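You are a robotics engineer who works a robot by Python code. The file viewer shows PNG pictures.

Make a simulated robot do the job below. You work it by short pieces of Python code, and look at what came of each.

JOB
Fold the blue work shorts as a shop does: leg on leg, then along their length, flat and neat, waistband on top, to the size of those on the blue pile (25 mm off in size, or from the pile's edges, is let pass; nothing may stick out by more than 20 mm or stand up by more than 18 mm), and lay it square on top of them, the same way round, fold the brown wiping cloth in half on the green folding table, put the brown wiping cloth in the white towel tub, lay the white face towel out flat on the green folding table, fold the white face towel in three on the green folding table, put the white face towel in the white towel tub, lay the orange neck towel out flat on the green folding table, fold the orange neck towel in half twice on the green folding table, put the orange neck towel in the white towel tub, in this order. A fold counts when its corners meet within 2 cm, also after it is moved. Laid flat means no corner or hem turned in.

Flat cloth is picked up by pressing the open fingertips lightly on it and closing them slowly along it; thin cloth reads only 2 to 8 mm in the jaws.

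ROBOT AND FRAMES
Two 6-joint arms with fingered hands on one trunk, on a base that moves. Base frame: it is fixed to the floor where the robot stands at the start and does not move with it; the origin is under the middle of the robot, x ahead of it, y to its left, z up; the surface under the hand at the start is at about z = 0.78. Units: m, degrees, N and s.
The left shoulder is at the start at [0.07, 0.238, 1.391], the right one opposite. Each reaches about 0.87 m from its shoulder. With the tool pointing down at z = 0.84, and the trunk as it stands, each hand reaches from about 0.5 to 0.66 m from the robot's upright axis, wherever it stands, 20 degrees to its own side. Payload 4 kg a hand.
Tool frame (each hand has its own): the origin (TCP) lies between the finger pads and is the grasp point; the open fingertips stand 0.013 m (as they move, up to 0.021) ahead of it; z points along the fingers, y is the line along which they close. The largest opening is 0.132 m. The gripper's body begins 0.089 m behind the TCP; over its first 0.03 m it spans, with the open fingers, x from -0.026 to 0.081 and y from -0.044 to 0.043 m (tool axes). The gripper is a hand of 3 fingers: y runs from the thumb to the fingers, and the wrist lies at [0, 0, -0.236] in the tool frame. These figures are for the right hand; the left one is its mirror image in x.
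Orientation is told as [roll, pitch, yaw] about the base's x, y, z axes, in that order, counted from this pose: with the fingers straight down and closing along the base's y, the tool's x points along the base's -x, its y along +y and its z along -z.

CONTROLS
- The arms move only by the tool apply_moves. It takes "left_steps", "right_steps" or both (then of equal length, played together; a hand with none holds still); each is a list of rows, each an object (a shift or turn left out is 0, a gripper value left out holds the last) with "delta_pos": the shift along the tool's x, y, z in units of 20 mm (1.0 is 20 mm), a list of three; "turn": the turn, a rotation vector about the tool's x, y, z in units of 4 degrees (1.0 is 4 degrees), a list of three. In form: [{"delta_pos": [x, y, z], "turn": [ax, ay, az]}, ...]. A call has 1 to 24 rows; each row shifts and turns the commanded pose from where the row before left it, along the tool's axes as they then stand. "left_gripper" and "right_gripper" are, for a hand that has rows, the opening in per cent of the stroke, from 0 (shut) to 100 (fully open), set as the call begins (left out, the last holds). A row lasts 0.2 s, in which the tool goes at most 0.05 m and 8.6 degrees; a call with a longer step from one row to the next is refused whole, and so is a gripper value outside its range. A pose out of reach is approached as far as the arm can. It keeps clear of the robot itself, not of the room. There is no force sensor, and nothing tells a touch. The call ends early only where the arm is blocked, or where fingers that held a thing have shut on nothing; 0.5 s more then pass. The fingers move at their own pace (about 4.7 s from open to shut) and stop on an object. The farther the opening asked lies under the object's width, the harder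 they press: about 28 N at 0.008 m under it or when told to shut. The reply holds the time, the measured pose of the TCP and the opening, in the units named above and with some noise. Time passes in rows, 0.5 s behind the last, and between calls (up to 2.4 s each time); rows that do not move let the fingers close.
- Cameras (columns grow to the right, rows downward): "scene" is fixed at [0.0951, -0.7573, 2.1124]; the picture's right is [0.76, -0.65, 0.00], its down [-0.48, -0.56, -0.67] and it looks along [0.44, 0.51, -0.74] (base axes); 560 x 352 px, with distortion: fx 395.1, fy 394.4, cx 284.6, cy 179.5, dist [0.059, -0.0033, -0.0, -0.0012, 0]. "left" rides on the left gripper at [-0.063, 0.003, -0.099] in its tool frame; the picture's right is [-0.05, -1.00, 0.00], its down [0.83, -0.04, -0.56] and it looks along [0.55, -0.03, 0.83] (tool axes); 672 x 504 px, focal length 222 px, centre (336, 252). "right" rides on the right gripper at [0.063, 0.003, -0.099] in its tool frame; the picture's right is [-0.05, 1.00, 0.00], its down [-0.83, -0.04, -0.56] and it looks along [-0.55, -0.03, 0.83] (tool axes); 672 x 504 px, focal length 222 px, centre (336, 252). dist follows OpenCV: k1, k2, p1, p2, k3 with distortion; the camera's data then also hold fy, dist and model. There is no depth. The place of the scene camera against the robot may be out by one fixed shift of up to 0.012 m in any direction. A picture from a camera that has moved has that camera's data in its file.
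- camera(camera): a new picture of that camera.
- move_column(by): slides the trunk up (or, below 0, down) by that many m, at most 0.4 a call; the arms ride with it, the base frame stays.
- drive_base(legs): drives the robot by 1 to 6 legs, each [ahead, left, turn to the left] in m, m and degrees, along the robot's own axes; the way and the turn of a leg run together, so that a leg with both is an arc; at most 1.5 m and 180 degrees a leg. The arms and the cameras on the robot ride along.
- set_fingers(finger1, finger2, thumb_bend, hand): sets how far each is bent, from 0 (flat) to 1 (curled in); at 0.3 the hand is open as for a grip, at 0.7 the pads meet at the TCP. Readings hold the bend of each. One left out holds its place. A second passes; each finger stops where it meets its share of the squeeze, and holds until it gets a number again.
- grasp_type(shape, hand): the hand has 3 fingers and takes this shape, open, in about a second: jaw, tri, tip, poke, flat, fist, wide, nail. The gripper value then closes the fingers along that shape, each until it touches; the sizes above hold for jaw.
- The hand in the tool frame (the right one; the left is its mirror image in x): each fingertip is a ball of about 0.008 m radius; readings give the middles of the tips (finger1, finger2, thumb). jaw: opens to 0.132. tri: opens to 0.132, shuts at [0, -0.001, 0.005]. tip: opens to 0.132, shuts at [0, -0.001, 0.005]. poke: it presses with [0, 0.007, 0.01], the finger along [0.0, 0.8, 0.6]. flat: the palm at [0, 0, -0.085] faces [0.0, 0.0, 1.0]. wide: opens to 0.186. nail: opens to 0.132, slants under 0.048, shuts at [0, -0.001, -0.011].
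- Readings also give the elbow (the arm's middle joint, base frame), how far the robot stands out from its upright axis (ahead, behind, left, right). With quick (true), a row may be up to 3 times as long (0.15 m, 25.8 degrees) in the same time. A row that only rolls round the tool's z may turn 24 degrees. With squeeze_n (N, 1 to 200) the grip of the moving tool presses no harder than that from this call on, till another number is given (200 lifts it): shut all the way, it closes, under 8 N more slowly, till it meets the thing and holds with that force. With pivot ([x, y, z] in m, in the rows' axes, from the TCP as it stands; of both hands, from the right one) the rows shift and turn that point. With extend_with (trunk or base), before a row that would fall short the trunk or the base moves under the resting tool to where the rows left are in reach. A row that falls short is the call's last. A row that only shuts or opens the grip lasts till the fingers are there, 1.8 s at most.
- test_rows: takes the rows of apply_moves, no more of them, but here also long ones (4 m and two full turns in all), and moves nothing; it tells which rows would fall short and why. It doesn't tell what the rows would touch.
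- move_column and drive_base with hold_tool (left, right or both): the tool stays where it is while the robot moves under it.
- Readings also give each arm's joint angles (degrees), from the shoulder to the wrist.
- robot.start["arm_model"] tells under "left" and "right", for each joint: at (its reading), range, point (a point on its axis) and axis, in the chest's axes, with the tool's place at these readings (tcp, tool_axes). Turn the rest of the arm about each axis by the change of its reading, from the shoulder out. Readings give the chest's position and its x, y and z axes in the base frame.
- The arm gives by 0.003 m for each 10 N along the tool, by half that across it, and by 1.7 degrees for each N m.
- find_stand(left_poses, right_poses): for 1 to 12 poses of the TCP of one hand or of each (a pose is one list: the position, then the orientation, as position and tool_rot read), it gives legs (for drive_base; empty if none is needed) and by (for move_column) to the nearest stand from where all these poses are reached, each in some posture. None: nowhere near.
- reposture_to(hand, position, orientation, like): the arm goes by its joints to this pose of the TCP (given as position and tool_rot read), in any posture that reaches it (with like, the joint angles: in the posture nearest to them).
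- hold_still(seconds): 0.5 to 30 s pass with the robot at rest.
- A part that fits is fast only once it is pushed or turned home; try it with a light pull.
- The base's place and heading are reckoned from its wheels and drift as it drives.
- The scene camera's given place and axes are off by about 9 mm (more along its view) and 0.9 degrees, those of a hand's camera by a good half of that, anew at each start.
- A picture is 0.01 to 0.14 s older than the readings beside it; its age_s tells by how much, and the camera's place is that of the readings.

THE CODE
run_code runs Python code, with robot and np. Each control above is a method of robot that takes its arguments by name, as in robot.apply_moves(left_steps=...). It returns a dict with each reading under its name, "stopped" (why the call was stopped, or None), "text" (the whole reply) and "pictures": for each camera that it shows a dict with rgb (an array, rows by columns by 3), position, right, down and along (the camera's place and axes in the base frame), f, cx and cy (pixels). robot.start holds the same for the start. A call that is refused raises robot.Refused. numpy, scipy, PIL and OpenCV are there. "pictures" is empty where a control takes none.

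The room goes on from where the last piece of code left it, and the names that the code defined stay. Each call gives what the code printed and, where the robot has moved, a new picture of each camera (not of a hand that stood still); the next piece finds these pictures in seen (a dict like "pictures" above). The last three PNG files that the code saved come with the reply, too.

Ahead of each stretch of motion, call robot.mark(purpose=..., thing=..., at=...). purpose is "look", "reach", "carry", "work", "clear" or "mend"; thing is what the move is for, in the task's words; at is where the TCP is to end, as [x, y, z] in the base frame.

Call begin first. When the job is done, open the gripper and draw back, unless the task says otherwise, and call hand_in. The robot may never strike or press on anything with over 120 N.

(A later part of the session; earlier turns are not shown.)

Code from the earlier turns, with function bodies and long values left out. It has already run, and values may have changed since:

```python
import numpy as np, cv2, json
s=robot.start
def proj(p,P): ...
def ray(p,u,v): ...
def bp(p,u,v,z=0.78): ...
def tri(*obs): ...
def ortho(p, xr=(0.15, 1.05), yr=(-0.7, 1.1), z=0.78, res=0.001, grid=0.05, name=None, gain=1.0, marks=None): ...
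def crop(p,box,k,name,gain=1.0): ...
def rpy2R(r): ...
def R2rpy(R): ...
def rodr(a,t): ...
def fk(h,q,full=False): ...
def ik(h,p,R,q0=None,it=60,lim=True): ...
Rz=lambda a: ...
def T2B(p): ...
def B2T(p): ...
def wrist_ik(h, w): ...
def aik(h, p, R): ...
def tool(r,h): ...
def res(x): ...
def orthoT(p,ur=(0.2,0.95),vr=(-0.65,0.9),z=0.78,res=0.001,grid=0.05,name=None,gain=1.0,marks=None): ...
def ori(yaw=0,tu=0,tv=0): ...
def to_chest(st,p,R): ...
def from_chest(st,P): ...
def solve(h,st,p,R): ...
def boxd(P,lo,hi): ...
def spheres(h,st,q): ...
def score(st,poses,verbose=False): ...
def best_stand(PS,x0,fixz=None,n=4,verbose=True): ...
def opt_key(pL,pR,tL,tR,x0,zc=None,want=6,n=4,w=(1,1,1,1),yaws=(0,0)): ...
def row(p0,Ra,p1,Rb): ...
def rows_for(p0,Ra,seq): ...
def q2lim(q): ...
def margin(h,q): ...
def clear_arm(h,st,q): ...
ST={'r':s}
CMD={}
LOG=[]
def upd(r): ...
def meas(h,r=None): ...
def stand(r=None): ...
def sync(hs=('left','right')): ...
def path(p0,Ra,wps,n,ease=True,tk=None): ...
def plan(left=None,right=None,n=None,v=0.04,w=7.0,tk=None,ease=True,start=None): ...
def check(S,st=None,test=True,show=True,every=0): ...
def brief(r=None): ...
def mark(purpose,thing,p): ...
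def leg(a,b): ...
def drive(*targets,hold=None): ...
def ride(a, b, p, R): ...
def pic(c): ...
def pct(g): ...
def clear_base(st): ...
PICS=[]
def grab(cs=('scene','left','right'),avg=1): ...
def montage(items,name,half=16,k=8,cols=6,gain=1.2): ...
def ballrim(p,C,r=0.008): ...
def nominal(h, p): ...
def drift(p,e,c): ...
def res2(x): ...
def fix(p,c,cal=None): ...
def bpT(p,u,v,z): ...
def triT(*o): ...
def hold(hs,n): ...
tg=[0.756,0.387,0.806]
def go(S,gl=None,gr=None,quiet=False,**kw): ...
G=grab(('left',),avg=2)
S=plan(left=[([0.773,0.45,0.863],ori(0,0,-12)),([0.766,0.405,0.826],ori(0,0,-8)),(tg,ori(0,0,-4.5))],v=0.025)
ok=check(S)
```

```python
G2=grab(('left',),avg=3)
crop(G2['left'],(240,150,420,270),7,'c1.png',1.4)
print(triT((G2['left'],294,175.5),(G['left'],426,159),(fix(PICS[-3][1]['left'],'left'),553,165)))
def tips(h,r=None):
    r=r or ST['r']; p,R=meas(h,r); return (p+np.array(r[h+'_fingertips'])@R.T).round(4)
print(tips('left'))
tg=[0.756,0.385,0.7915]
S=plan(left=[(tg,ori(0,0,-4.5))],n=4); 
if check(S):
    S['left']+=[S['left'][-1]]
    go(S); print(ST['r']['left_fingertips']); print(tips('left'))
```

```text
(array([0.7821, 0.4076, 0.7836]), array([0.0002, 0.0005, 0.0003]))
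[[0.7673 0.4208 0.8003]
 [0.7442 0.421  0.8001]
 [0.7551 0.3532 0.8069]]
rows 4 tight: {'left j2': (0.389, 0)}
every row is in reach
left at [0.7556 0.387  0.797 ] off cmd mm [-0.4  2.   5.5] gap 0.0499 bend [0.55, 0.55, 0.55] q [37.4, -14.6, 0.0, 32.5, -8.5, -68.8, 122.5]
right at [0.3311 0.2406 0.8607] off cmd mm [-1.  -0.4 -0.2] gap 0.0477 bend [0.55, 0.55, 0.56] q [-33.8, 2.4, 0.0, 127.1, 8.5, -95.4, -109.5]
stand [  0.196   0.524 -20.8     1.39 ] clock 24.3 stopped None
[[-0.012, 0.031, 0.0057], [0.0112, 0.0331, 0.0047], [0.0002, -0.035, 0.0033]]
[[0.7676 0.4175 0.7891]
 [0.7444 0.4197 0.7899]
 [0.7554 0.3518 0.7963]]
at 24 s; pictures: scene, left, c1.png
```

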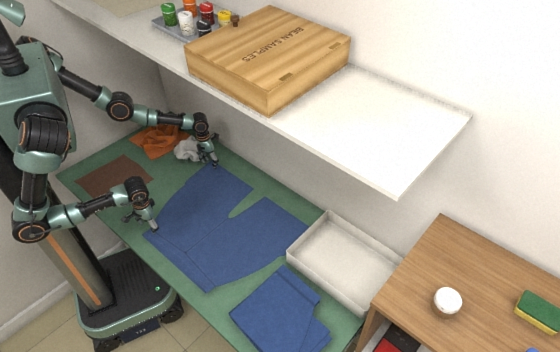

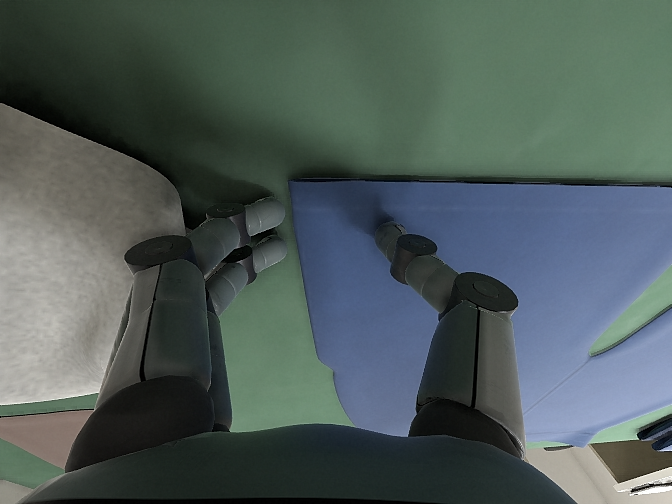

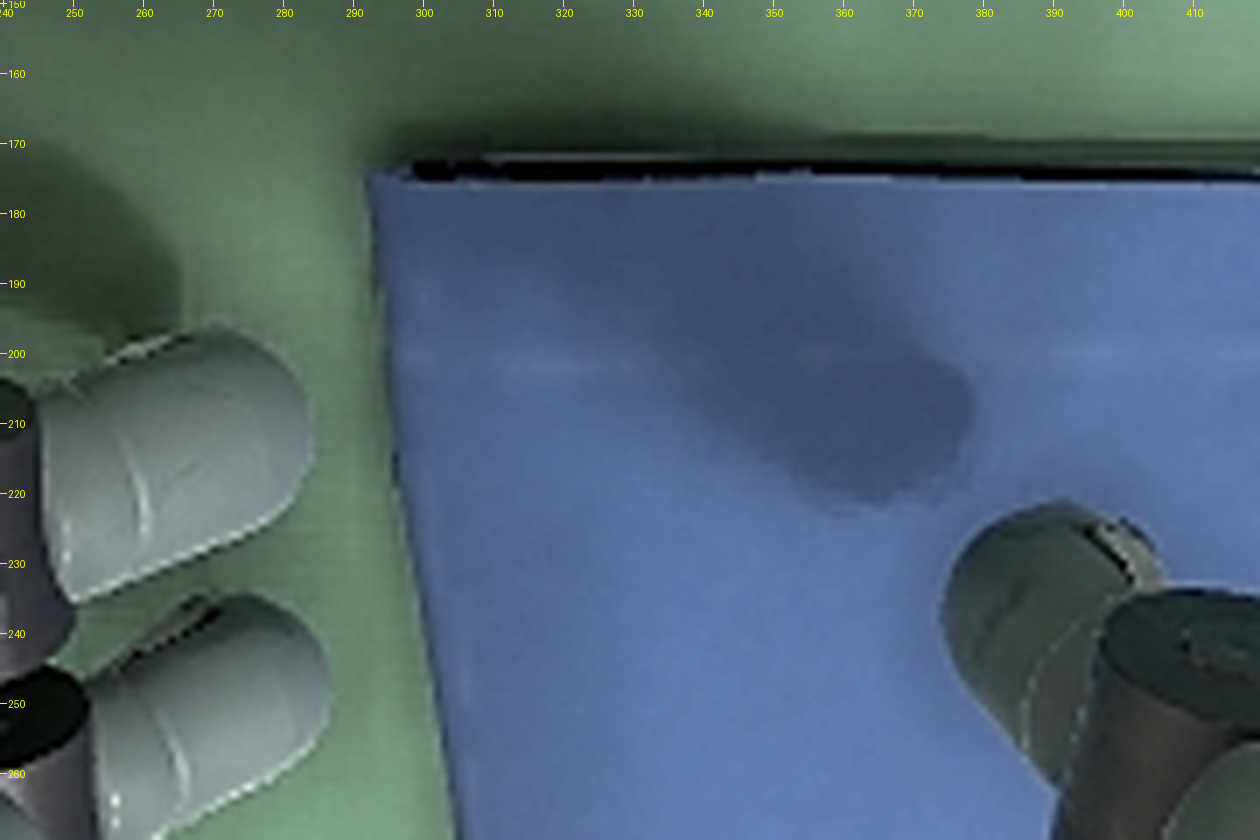

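```python
def tilt(h,r=None):
    p,R=meas(h,r); z=R[:,2]; return np.degrees([np.arcsin(z[0]),np.arcsin(z[1])]).round(2)
print(tilt('left'))
S=plan(left=[([0.7545,0.385,0.7915],ori(0,0.5,-1.2))],n=2)
if check(S):
    S['left']+=[S['left'][-1]]
    go(S); print(tilt('left'),ST['r']['left_fingertips']); print(tips('left'))
    G2=grab(('left',),avg=2); crop(G2['left'],(240,150,420,270),7,'c1.png',1.4)
```

```text
[ 0.1 -4.2]
rows 2 tight: {'left j2': (1.893, 0), 'left j3': (0.293, 1)}
every row is in reach
left at [0.7555 0.3855 0.7961] off cmd mm [1.  0.5 4.6] gap 0.0493 bend [0.55, 0.55, 0.55] q [40.1, -15.6, 0.0, 27.4, -12.1, -67.7, 125.4]
right at [0.3315 0.2407 0.8609] off cmd mm [-0.6 -0.3  0. ] gap 0.0477 bend [0.55, 0.55, 0.56] q [-33.9, 2.4, 0.0, 127.2, 8.5, -95.4, -109.5]
stand [  0.197   0.524 -20.8     1.39 ] clock 25.3 stopped None
[ 0.6 -1.2] [[-0.0116, 0.033, 0.0061], [0.0112, 0.0331, 0.0047], [0.0002, -0.035, 0.0033]]
[[0.7671 0.4184 0.7894]
 [0.7443 0.4185 0.7906]
 [0.7554 0.3504 0.7935]]
at 25 s; pictures: scene, left, c1.png
```

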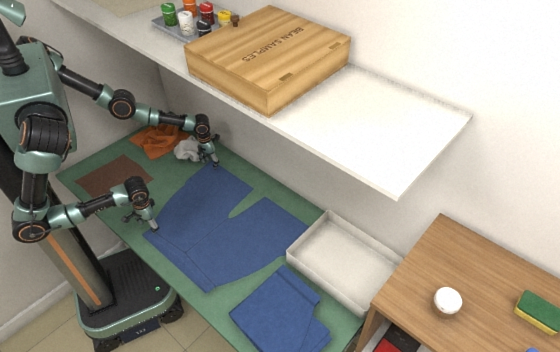

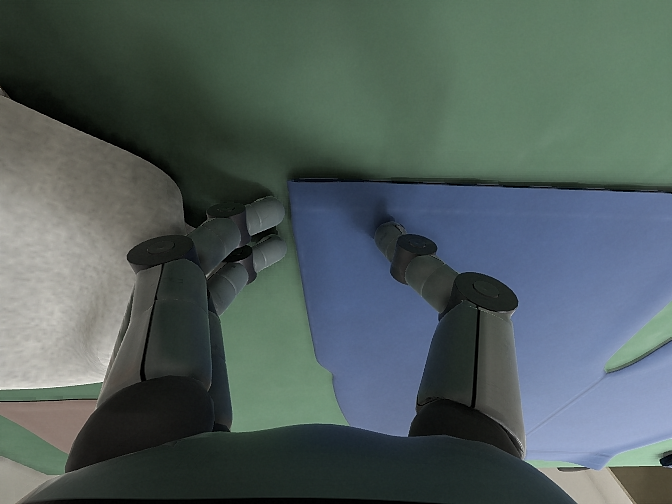

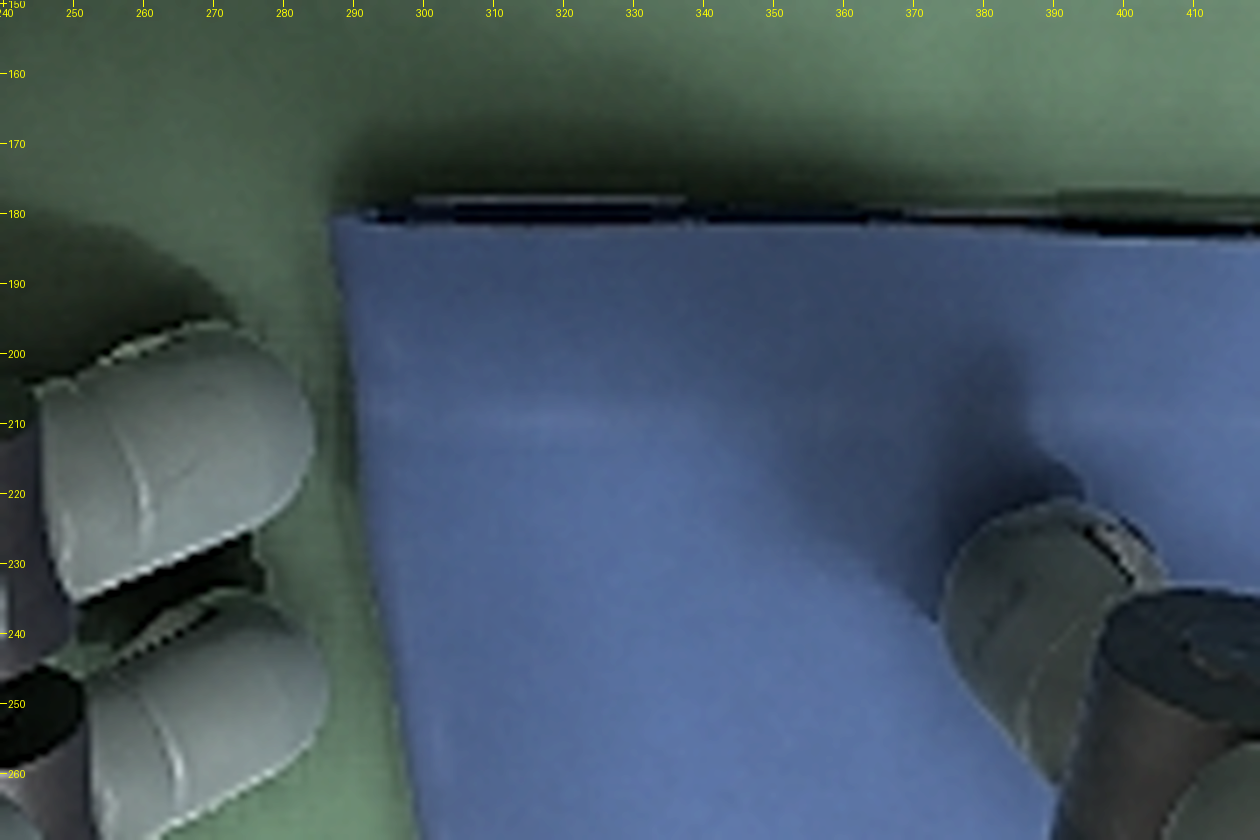

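```python
mark('work','blue work shorts',CMD['left'][0])
go(hold(['left'],5),gl=pct(0.022)); print(tilt('left'),ST['r']['left_fingertips']); print(tips('left'))
G2=grab(('left',),avg=2); crop(G2['left'],(240,150,420,270),7,'c1.png',1.4)
```

```text
left at [0.7548 0.3859 0.7951] off cmd mm [0.3 0.9 3.6] gap 0.0112 bend [0.69, 0.67, 0.67] q [39.7, -15.6, 0.0, 27.8, -11.8, -67.7, 125.2]
right at [0.3314 0.2406 0.8608] off cmd mm [-0.7 -0.4 -0.1] gap 0.0477 bend [0.55, 0.55, 0.56] q [-33.9, 2.4, 0.0, 127.2, 8.5, -95.4, -109.5]
stand [  0.197   0.524 -20.8     1.39 ] clock 27.4 stopped None
[ 0.5 -1.5] [[-0.0124, 0.0102, 0.0034], [0.0116, 0.0138, 0.0032], [-0.0002, -0.0097, 0.0017]]
[[0.7672 0.396  0.7915]
 [0.7432 0.3996 0.7914]
 [0.7551 0.3761 0.7937]]
at 27 s; pictures: scene, left, c1.png
```

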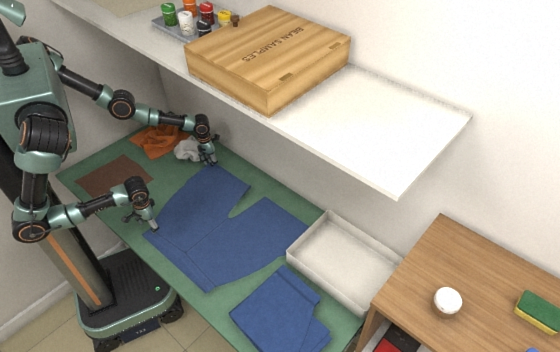

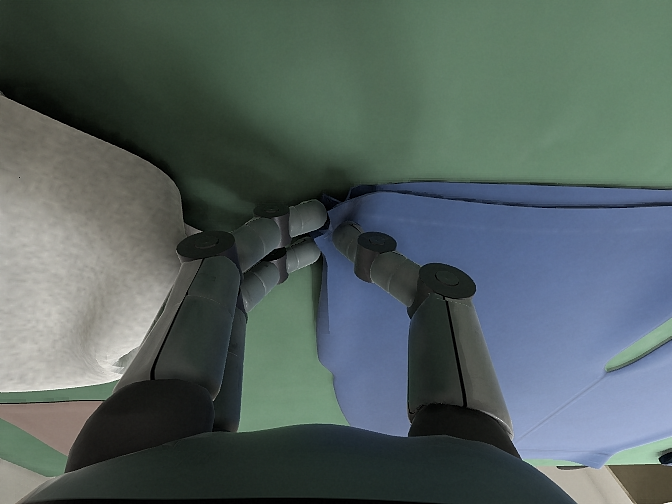

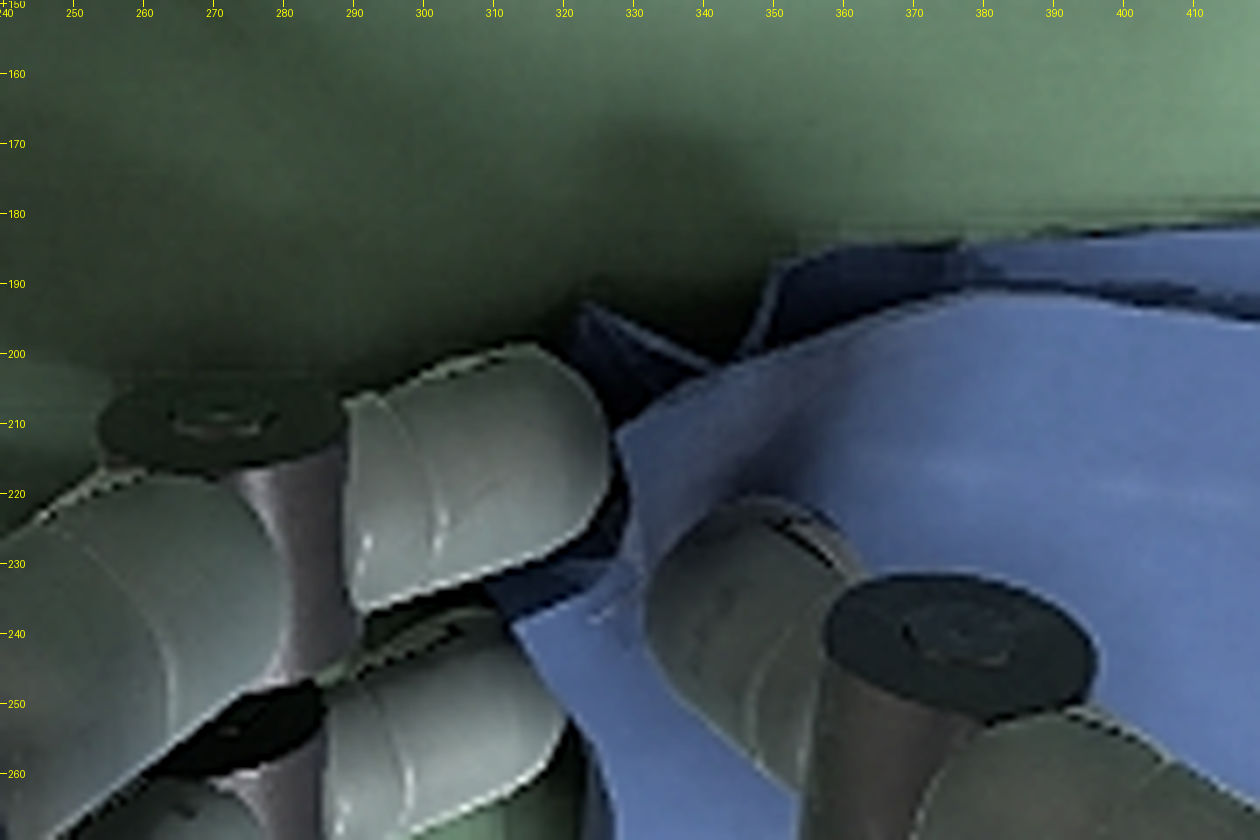

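```python
go(hold(['left'],1),gl=0,quiet=True); print(ST['r']['left_finger_gap'],ST['r']['left_fingertips'])
S=plan(left=[([0.757,0.388,0.806],ori(0,0,-7)),([0.758,0.385,0.825],ori(0,0,-20))],v=0.008,w=4)
if check(S):
    go(S); print(tilt('left'),ST['r']['left_fingertips'])
    G2=grab(('left','scene'),avg=2); crop(G2['left'],(220,130,480,300),5,'c1.png',1.4); crop(G2['scene'],(130,130,320,300),6,'c2.png',1.4)
```

```text
0.0067 [[-0.0119, 0.0061, 0.0025], [0.0121, 0.0057, 0.0013], [-0.0004, -0.0046, 0.0005]]
rows 7 tight: {'left j2': (0.623, 1)}
every row is in reach
left at [0.7572 0.3866 0.8264] off cmd mm [-0.8  1.6  1.4] gap 0.0064 bend [0.71, 0.72, 0.7] q [25.5, -10.2, 0.0, 56.7, 9.4, -74.1, 112.5]
right at [0.3318 0.2405 0.8608] off cmd mm [-0.3 -0.5 -0.1] gap 0.0477 bend [0.55, 0.55, 0.56] q [-33.9, 2.4, 0.0, 127.2, 8.5, -95.4, -109.5]
stand [  0.198   0.524 -20.8     1.39 ] clock 30.2 stopped None
[  0.09 -20.2 ] [[-0.0119, 0.0061, 0.0025], [0.0121, 0.0057, 0.0013], [-0.0004, -0.0046, 0.0005]]
at 30 s; pictures: scene, left, c1.png, c2.png
```

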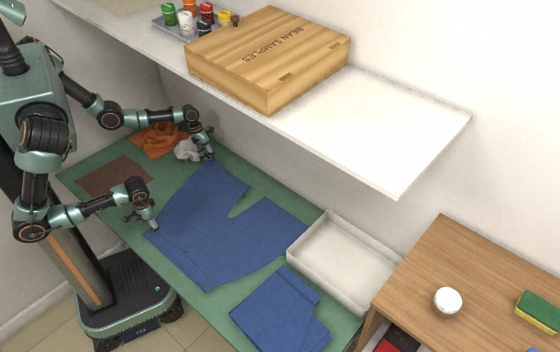

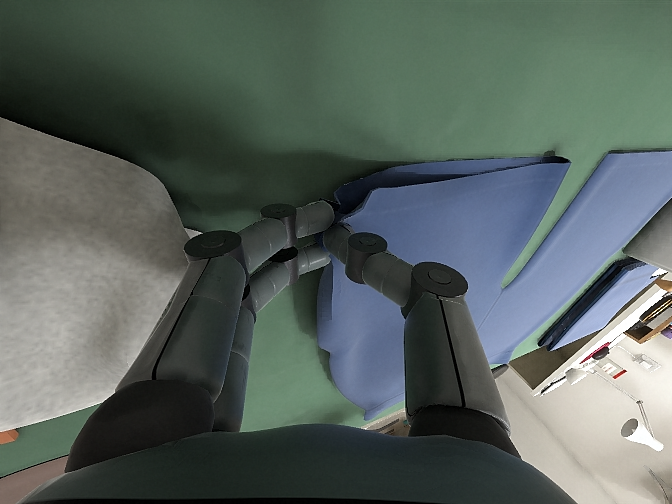

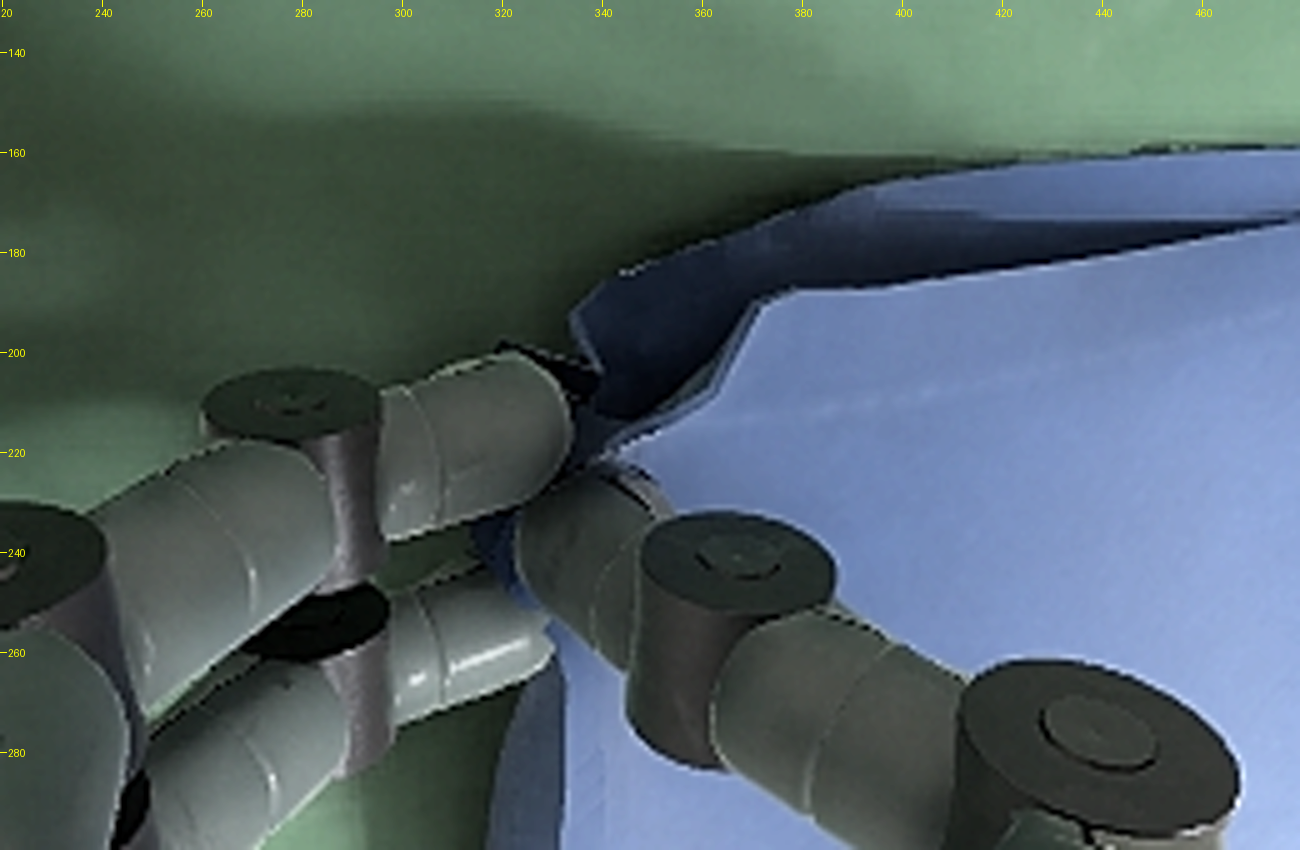

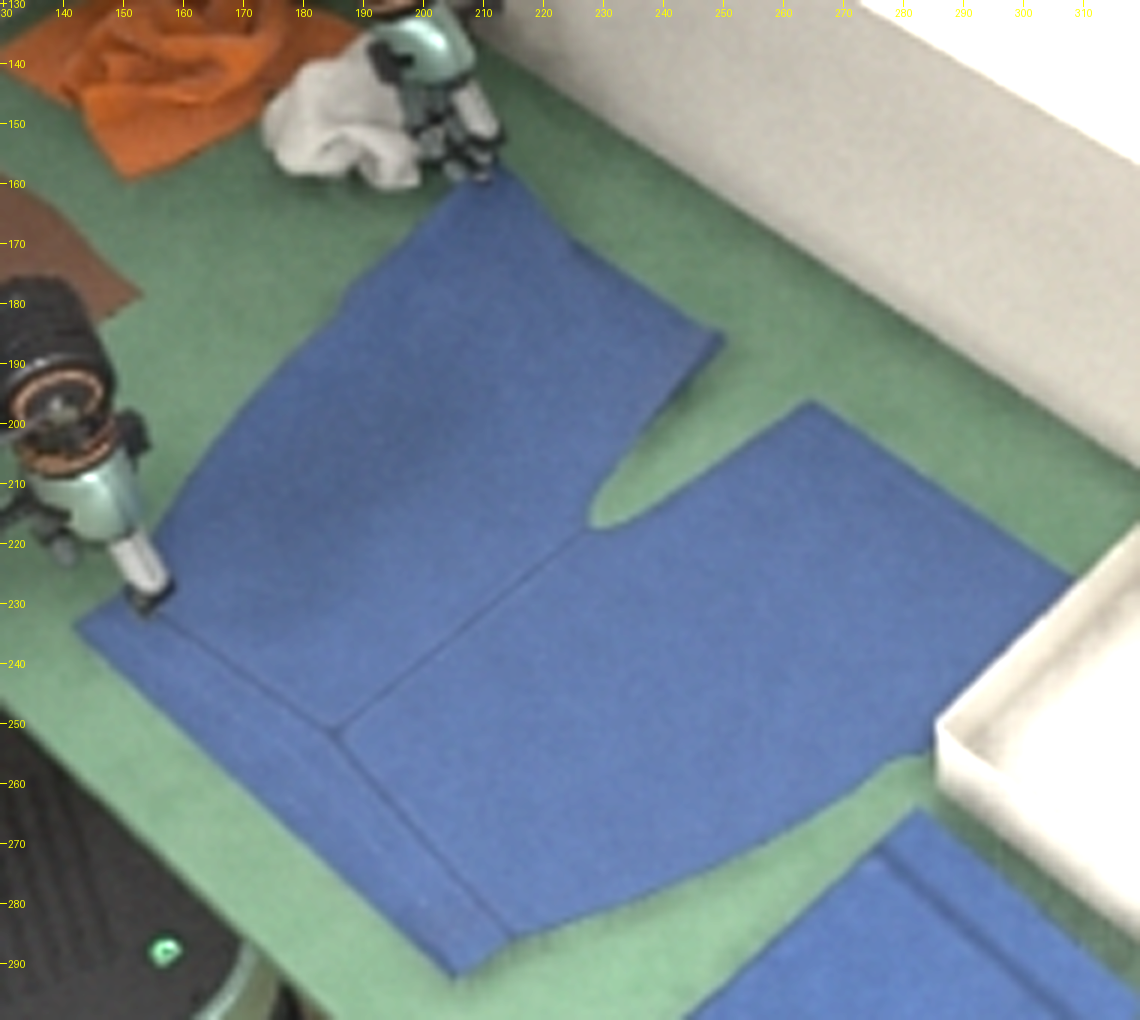

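```python
G=grab(('right',),avg=3); crop(G['right'],(250,130,430,270),7,'c1.png',1.3)
print([bpT(G['right'],u,v,0.7845).round(4) for u,v in((373.8,159.5),(374,207))])
def ori2(yaw,roll=0,pitch=0):
    """yaw, then roll: +y (two-finger) side raised by roll degrees, pitch: fingers tipped toward the yawed +u"""
    return Rz(yaw)@ori(0,pitch,roll)
st=stand()
for yaw,tcp in((0,(0.335,0.262)),(20,(0.334,0.266)),(30,(0.333,0.266)),(45,(0.327,0.263))):
    for pitch in(0,4,8,12,16):
        q=solve('right',st,[*tcp,0.795],ori2(yaw,-1.5,pitch)); print(yaw,pitch,q.round(0),margin('right',q).min().round(1))
```

```text
[array([0.3062, 0.2835, 0.7845]), array([0.344 , 0.2854, 0.7845])]
0 0 [ -35.  -13.  115.  -12.  -79. -116.] -4.0
0 4 [ -38.  -12.  116.   -9.  -74. -116.] -2.8
0 8 [ -40.  -10.  117.   -6.  -69. -116.] -1.4
0 12 [ -43.   -9.  117.   -3.  -63. -117.] 0.1
0 16 [ -45.   -7.  118.    1.  -58. -117.] 1.8
20 0 [ -36.  -14.  115.  -12.  -78. -136.] -4.8
20 4 [ -38.  -11.  116.   -7.  -74. -136.] -2.1
20 8 [ -40.   -8.  117.   -2.  -70. -136.] 0.7
20 12 [ -42.   -5.  117.    4.  -66. -136.] 3.7
20 16 [ -44.   -2.  117.    9.  -61. -136.] 6.7
30 0 [ -36.  -14.  115.  -12.  -78. -146.] -4.5
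30 4 [ -38.  -10.  116.   -6.  -75. -146.] -1.3
30 8 [ -39.   -7.  117.    0.  -72. -146.] 2.2
30 12 [ -41.   -3.  117.    7.  -68. -145.] 5.7
30 16 [ -42.    0.  117.   13.  -64. -145.] 9.2
45 0 [ -37.  -12.  116.  -10.  -77. -161.] -3.0
45 4 [ -38.   -8.  117.   -3.  -76. -160.] 1.1
45 8 [ -39.   -4.  117.    4.  -74. -159.] 5.3
45 12 [ -40.    0.  117.   11.  -71. -159.] 9.4
45 16 [ -41.    4.  116.   18.  -68. -158.] 13.5
at 31 s; pictures: c1.png
```

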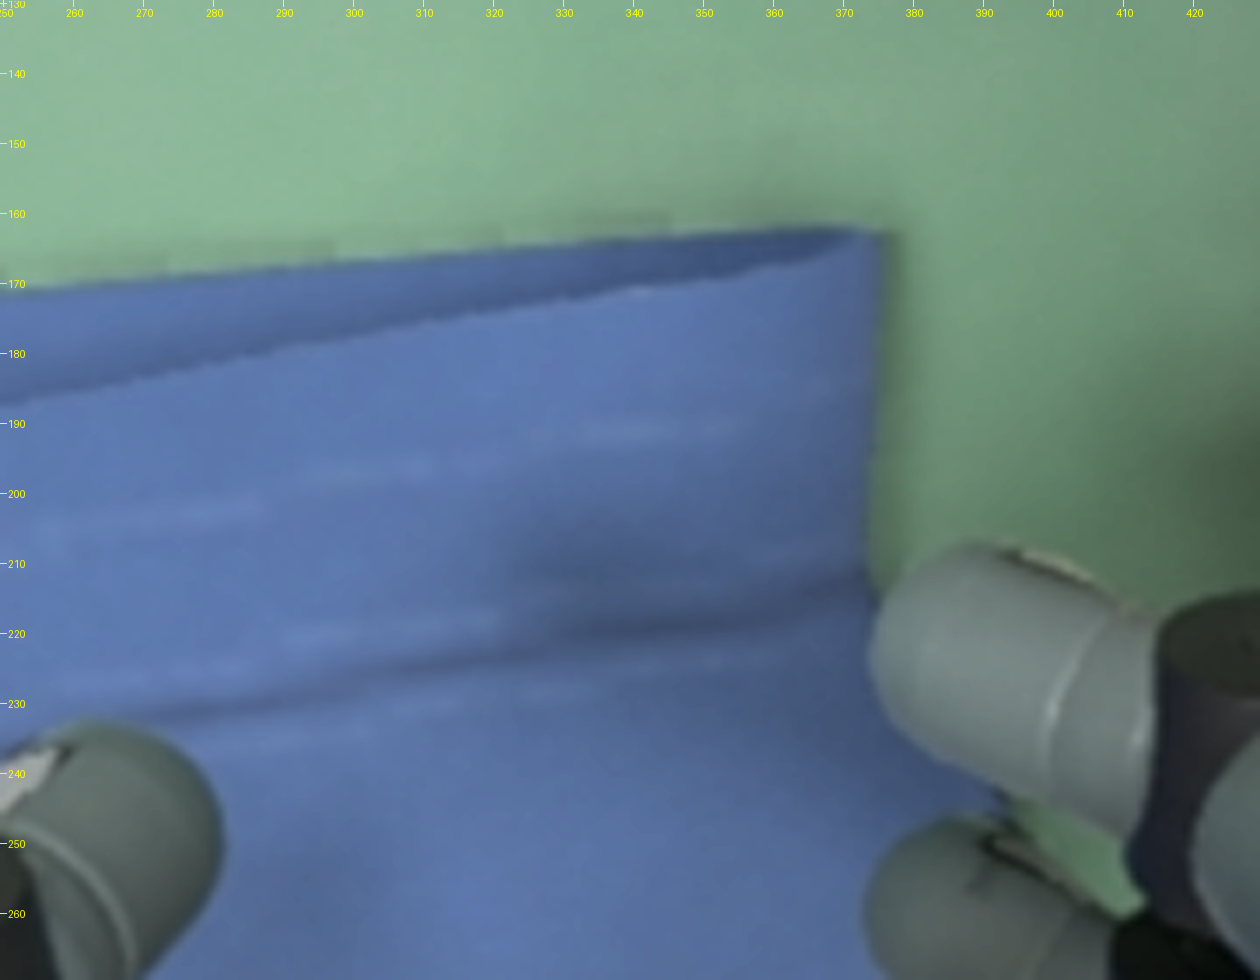

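```python
c=bpT(G['right'],376,162.7,0.7845); print(c)
yaw=42; dvec=np.array([np.sin(np.radians(yaw)),-np.cos(np.radians(yaw)),0])
tg=c+dvec*0.0265; tg[2]=0.794; Rg=ori2(yaw,-1,6)
S=plan(right=[([tg[0]-0.001,tg[1]-0.006,0.825],ori2(yaw-8,0,6)),([tg[0],tg[1],0.806],Rg),(tg,Rg)],tk=[0,0.55,0.8,1],v=0.02)
if check(S):
    S['right']+=[S['right'][-1]]
    mark('reach','blue work shorts',tg)
    go(S,gr=pct(0.043)); print(tilt('right'),ST['r']['right_fingertips']); print(tips('right'))
    G2=grab(('right',),avg=2); crop(G2['right'],(240,150,430,300),6,'c1.png',1.4)
```

```text
[0.30856982 0.28533206 0.7845    ]
rows 13 tight: {'right j2': (2.15, 8), 'right chest': (0.035, 5)}
every row is in reach
left at [0.7571 0.3869 0.8262] off cmd mm [-0.9  1.9  1.2] gap 0.0064 bend [0.71, 0.72, 0.7] q [25.7, -10.2, 0.0, 56.4, 9.5, -74.0, 112.5]
right at [0.326  0.2654 0.7957] off cmd mm [-0.3 -0.2  1.7] gap 0.0438 bend [0.58, 0.57, 0.57] q [-39.1, -6.1, 0.0, 117.5, 0.2, -75.1, -156.7]
stand [  0.197   0.524 -20.8     1.39 ] clock 34.1 stopped None
[4.92 3.2 ] [[0.0126, 0.029, 0.0058], [-0.0124, 0.0292, 0.0053], [0.0002, -0.0314, 0.0036]]
[[0.2979 0.279  0.7882]
 [0.3162 0.2957 0.7912]
 [0.3471 0.2421 0.7926]]
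at 34 s; pictures: scene, right, c1.png
```

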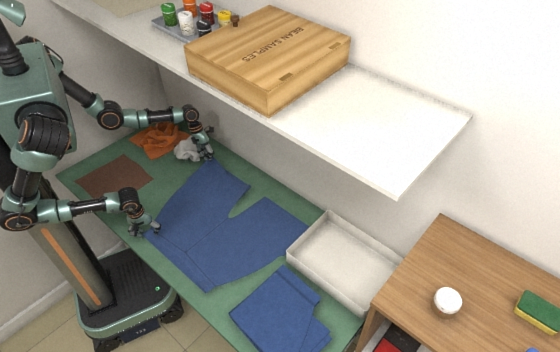

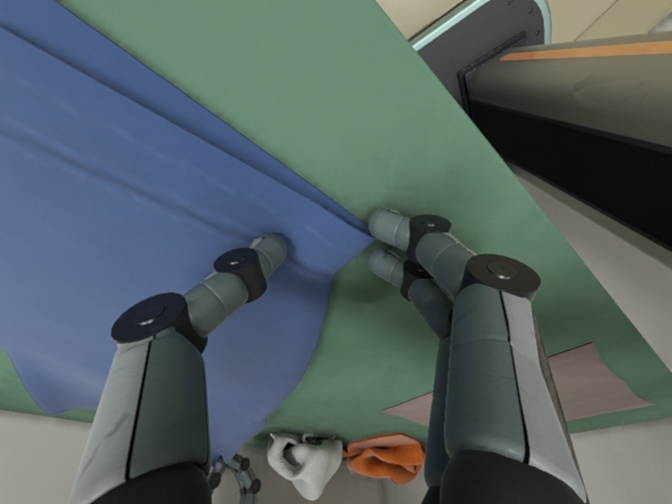

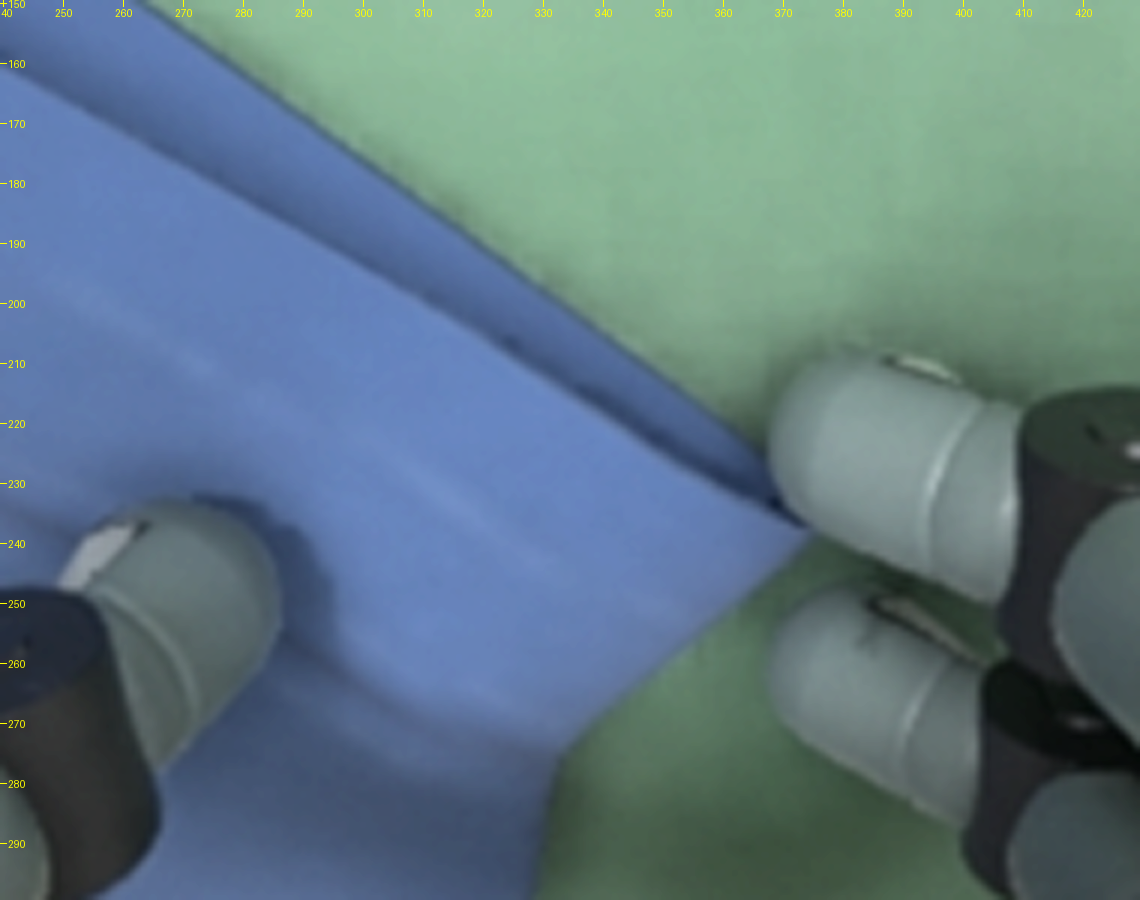

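```python
def pinch(hs,shift=None,n=8,dz=-0.001,extra=3,side=-1):
    """close; the hand moves along its own -y (side=-1: thumb stays) by shift"""
    S={}
    for h in hs:
        p,R=CMD[h]; d=R[:,1].copy(); d[2]=0; d/=np.linalg.norm(d); sh=shift[h] if isinstance(shift,dict) else shift; sd=side[h] if isinstance(side,dict) else side
        S[h]=[(p+(sd*d*sh+[0,0,dz])*min(1,(i+1)/n),R) for i in range(n+extra)]
    return go(S,gl=0 if 'left' in hs else None,gr=0 if 'right' in hs else None)
mark('work','blue work shorts',CMD['right'][0]+dvec*0.02)
r=pinch(['right'],0.021); print(r['right_fingertips'])
G2=grab(('right',),avg=2); crop(G2['right'],(240,150,430,300),6,'c1.png',1.4)
```

```text
left at [0.7576 0.3867 0.8262] off cmd mm [-0.4  1.7  1.2] gap 0.0064 bend [0.71, 0.72, 0.7] q [25.7, -10.2, 0.0, 56.4, 9.5, -74.0, 112.5]
right at [0.3414 0.2493 0.7947] off cmd mm [ 1.  -0.7  1.7] gap 0.009 bend [0.59, 0.7, 0.72] q [-35.5, -3.2, 0.0, 116.0, 2.4, -76.9, -155.0]
stand [  0.198   0.524 -20.8     1.39 ] clock 36.8 stopped None
[[0.0116, 0.0272, 0.0035], [-0.0118, 0.0074, 0.0062], [0.0, -0.0029, 0.0017]]
at 37 s; pictures: scene, right, c1.png
```

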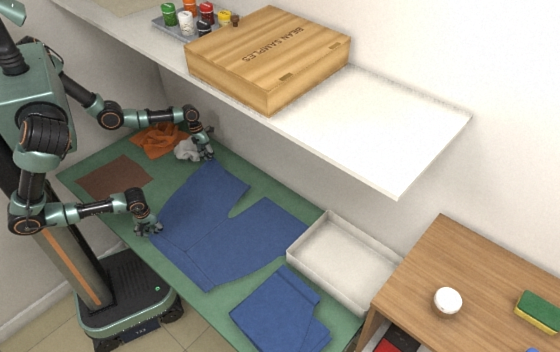

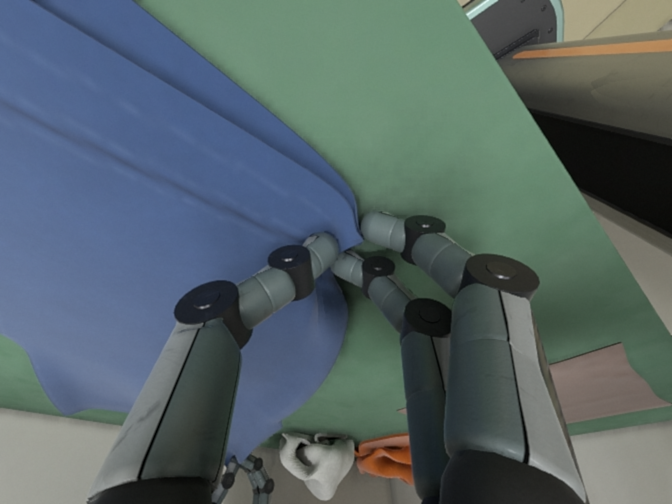

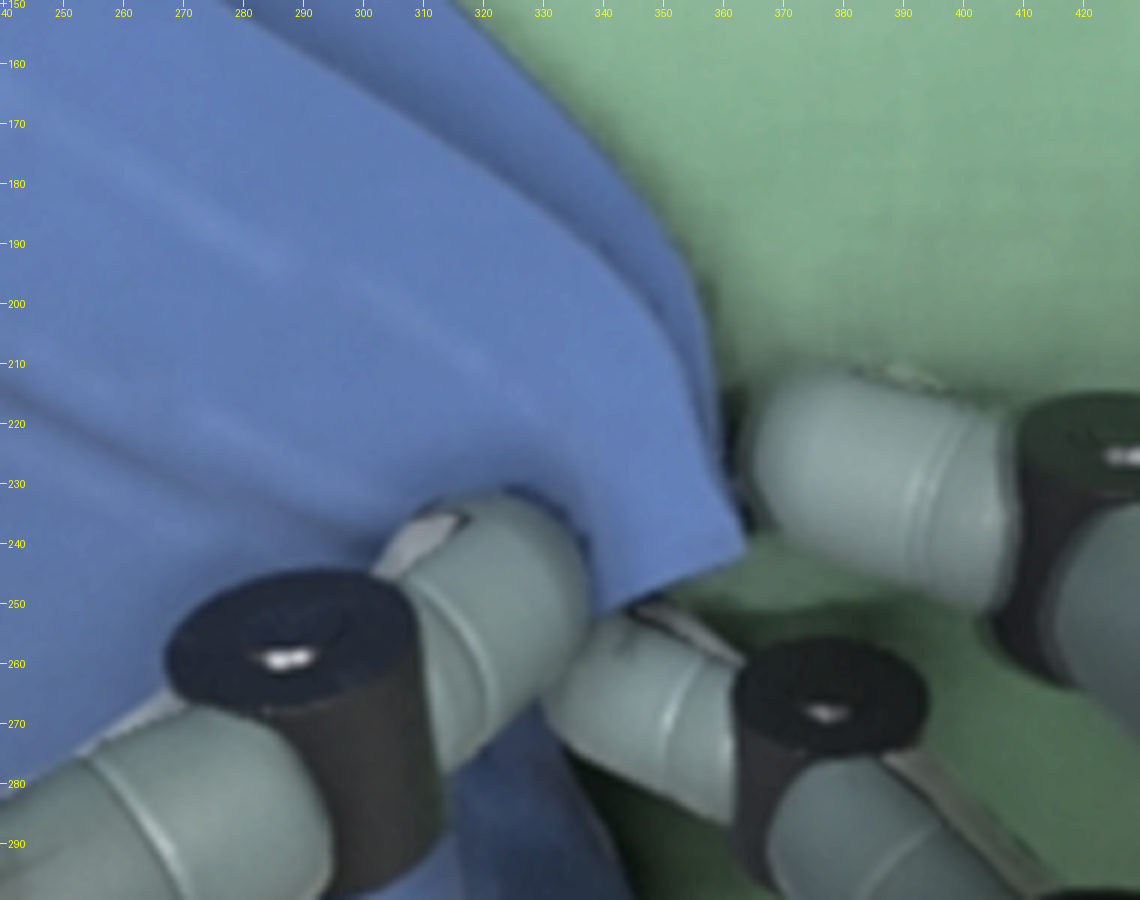

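```python
p,R=CMD['right']
S={'right':[(p+[0,0,dz],R) for dz in(0.002,0.004,0.004,0.004,0.006,0.010,0.016,0.022)]}
r=go(S,gr=0); print(r['right_fingertips'])
G2=grab(('right',),avg=1); crop(G2['right'],(240,150,430,300),6,'c1.png',1.4)
```

```text
left at [0.7574 0.3865 0.8264] off cmd mm [-0.6  1.5  1.4] gap 0.0064 bend [0.71, 0.72, 0.7] q [25.6, -10.2, 0.0, 56.7, 9.4, -74.1, 112.5]
right at [0.3397 0.2498 0.8146] off cmd mm [-0.6 -0.2 -0.4] gap 0.0 bend [0.59, 0.67, 0.7] q [-36.8, -3.7, 0.0, 120.2, 2.0, -79.8, -155.2]
stand [  0.198   0.524 -20.8     1.39 ] clock 39.4 stopped None
[[0.0113, 0.026, 0.0039], [-0.0119, 0.0092, 0.009], [0.0001, 0.0053, 0.0007]]
at 39 s; pictures: scene, right, c1.png
```

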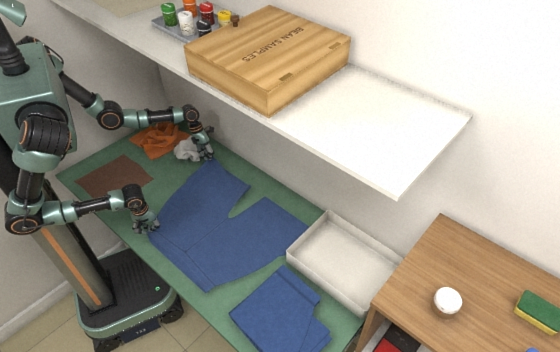

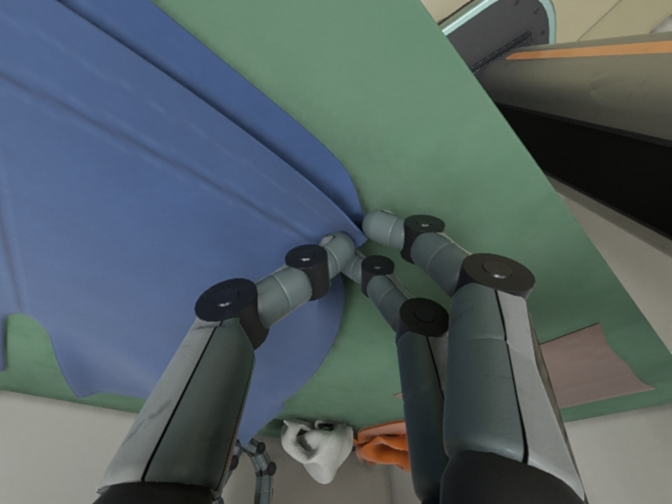

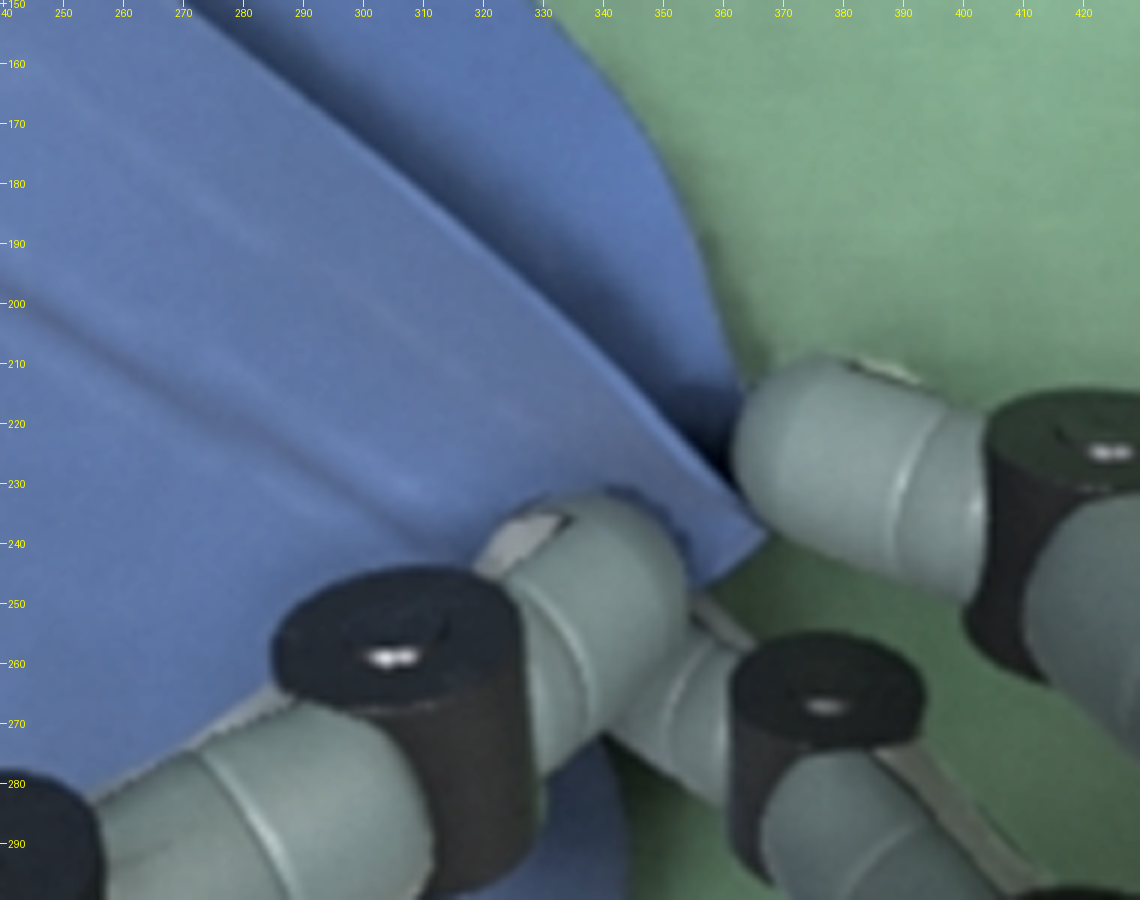

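```python
r=upd(robot.set_fingers(finger1=0.73,hand='right')); brief(r); print(r['right_fingertips'],r['right_shape'])
G2=grab(('right',),avg=1); crop(G2['right'],(240,150,430,300),6,'c1.png',1.4)
```

```text
left at [0.7574 0.3866 0.8263] off cmd mm [-0.6  1.6  1.3] gap 0.0064 bend [0.71, 0.72, 0.7] q [25.6, -10.2, 0.0, 56.6, 9.4, -74.1, 112.5]
right at [0.3397 0.2499 0.8145] off cmd mm [-0.6 -0.1 -0.5] gap 0.0019 bend [0.65, 0.68, 0.7] q [-36.8, -3.7, 0.0, 120.2, 2.0, -79.8, -155.2]
stand [  0.198   0.524 -20.8     1.39 ] clock 40.4 stopped None
[[0.0125, 0.0153, 0.0065], [-0.0121, 0.0091, 0.0084], [0.0003, 0.0045, 0.0013]] fingers
at 40 s; pictures: scene, c1.png
```

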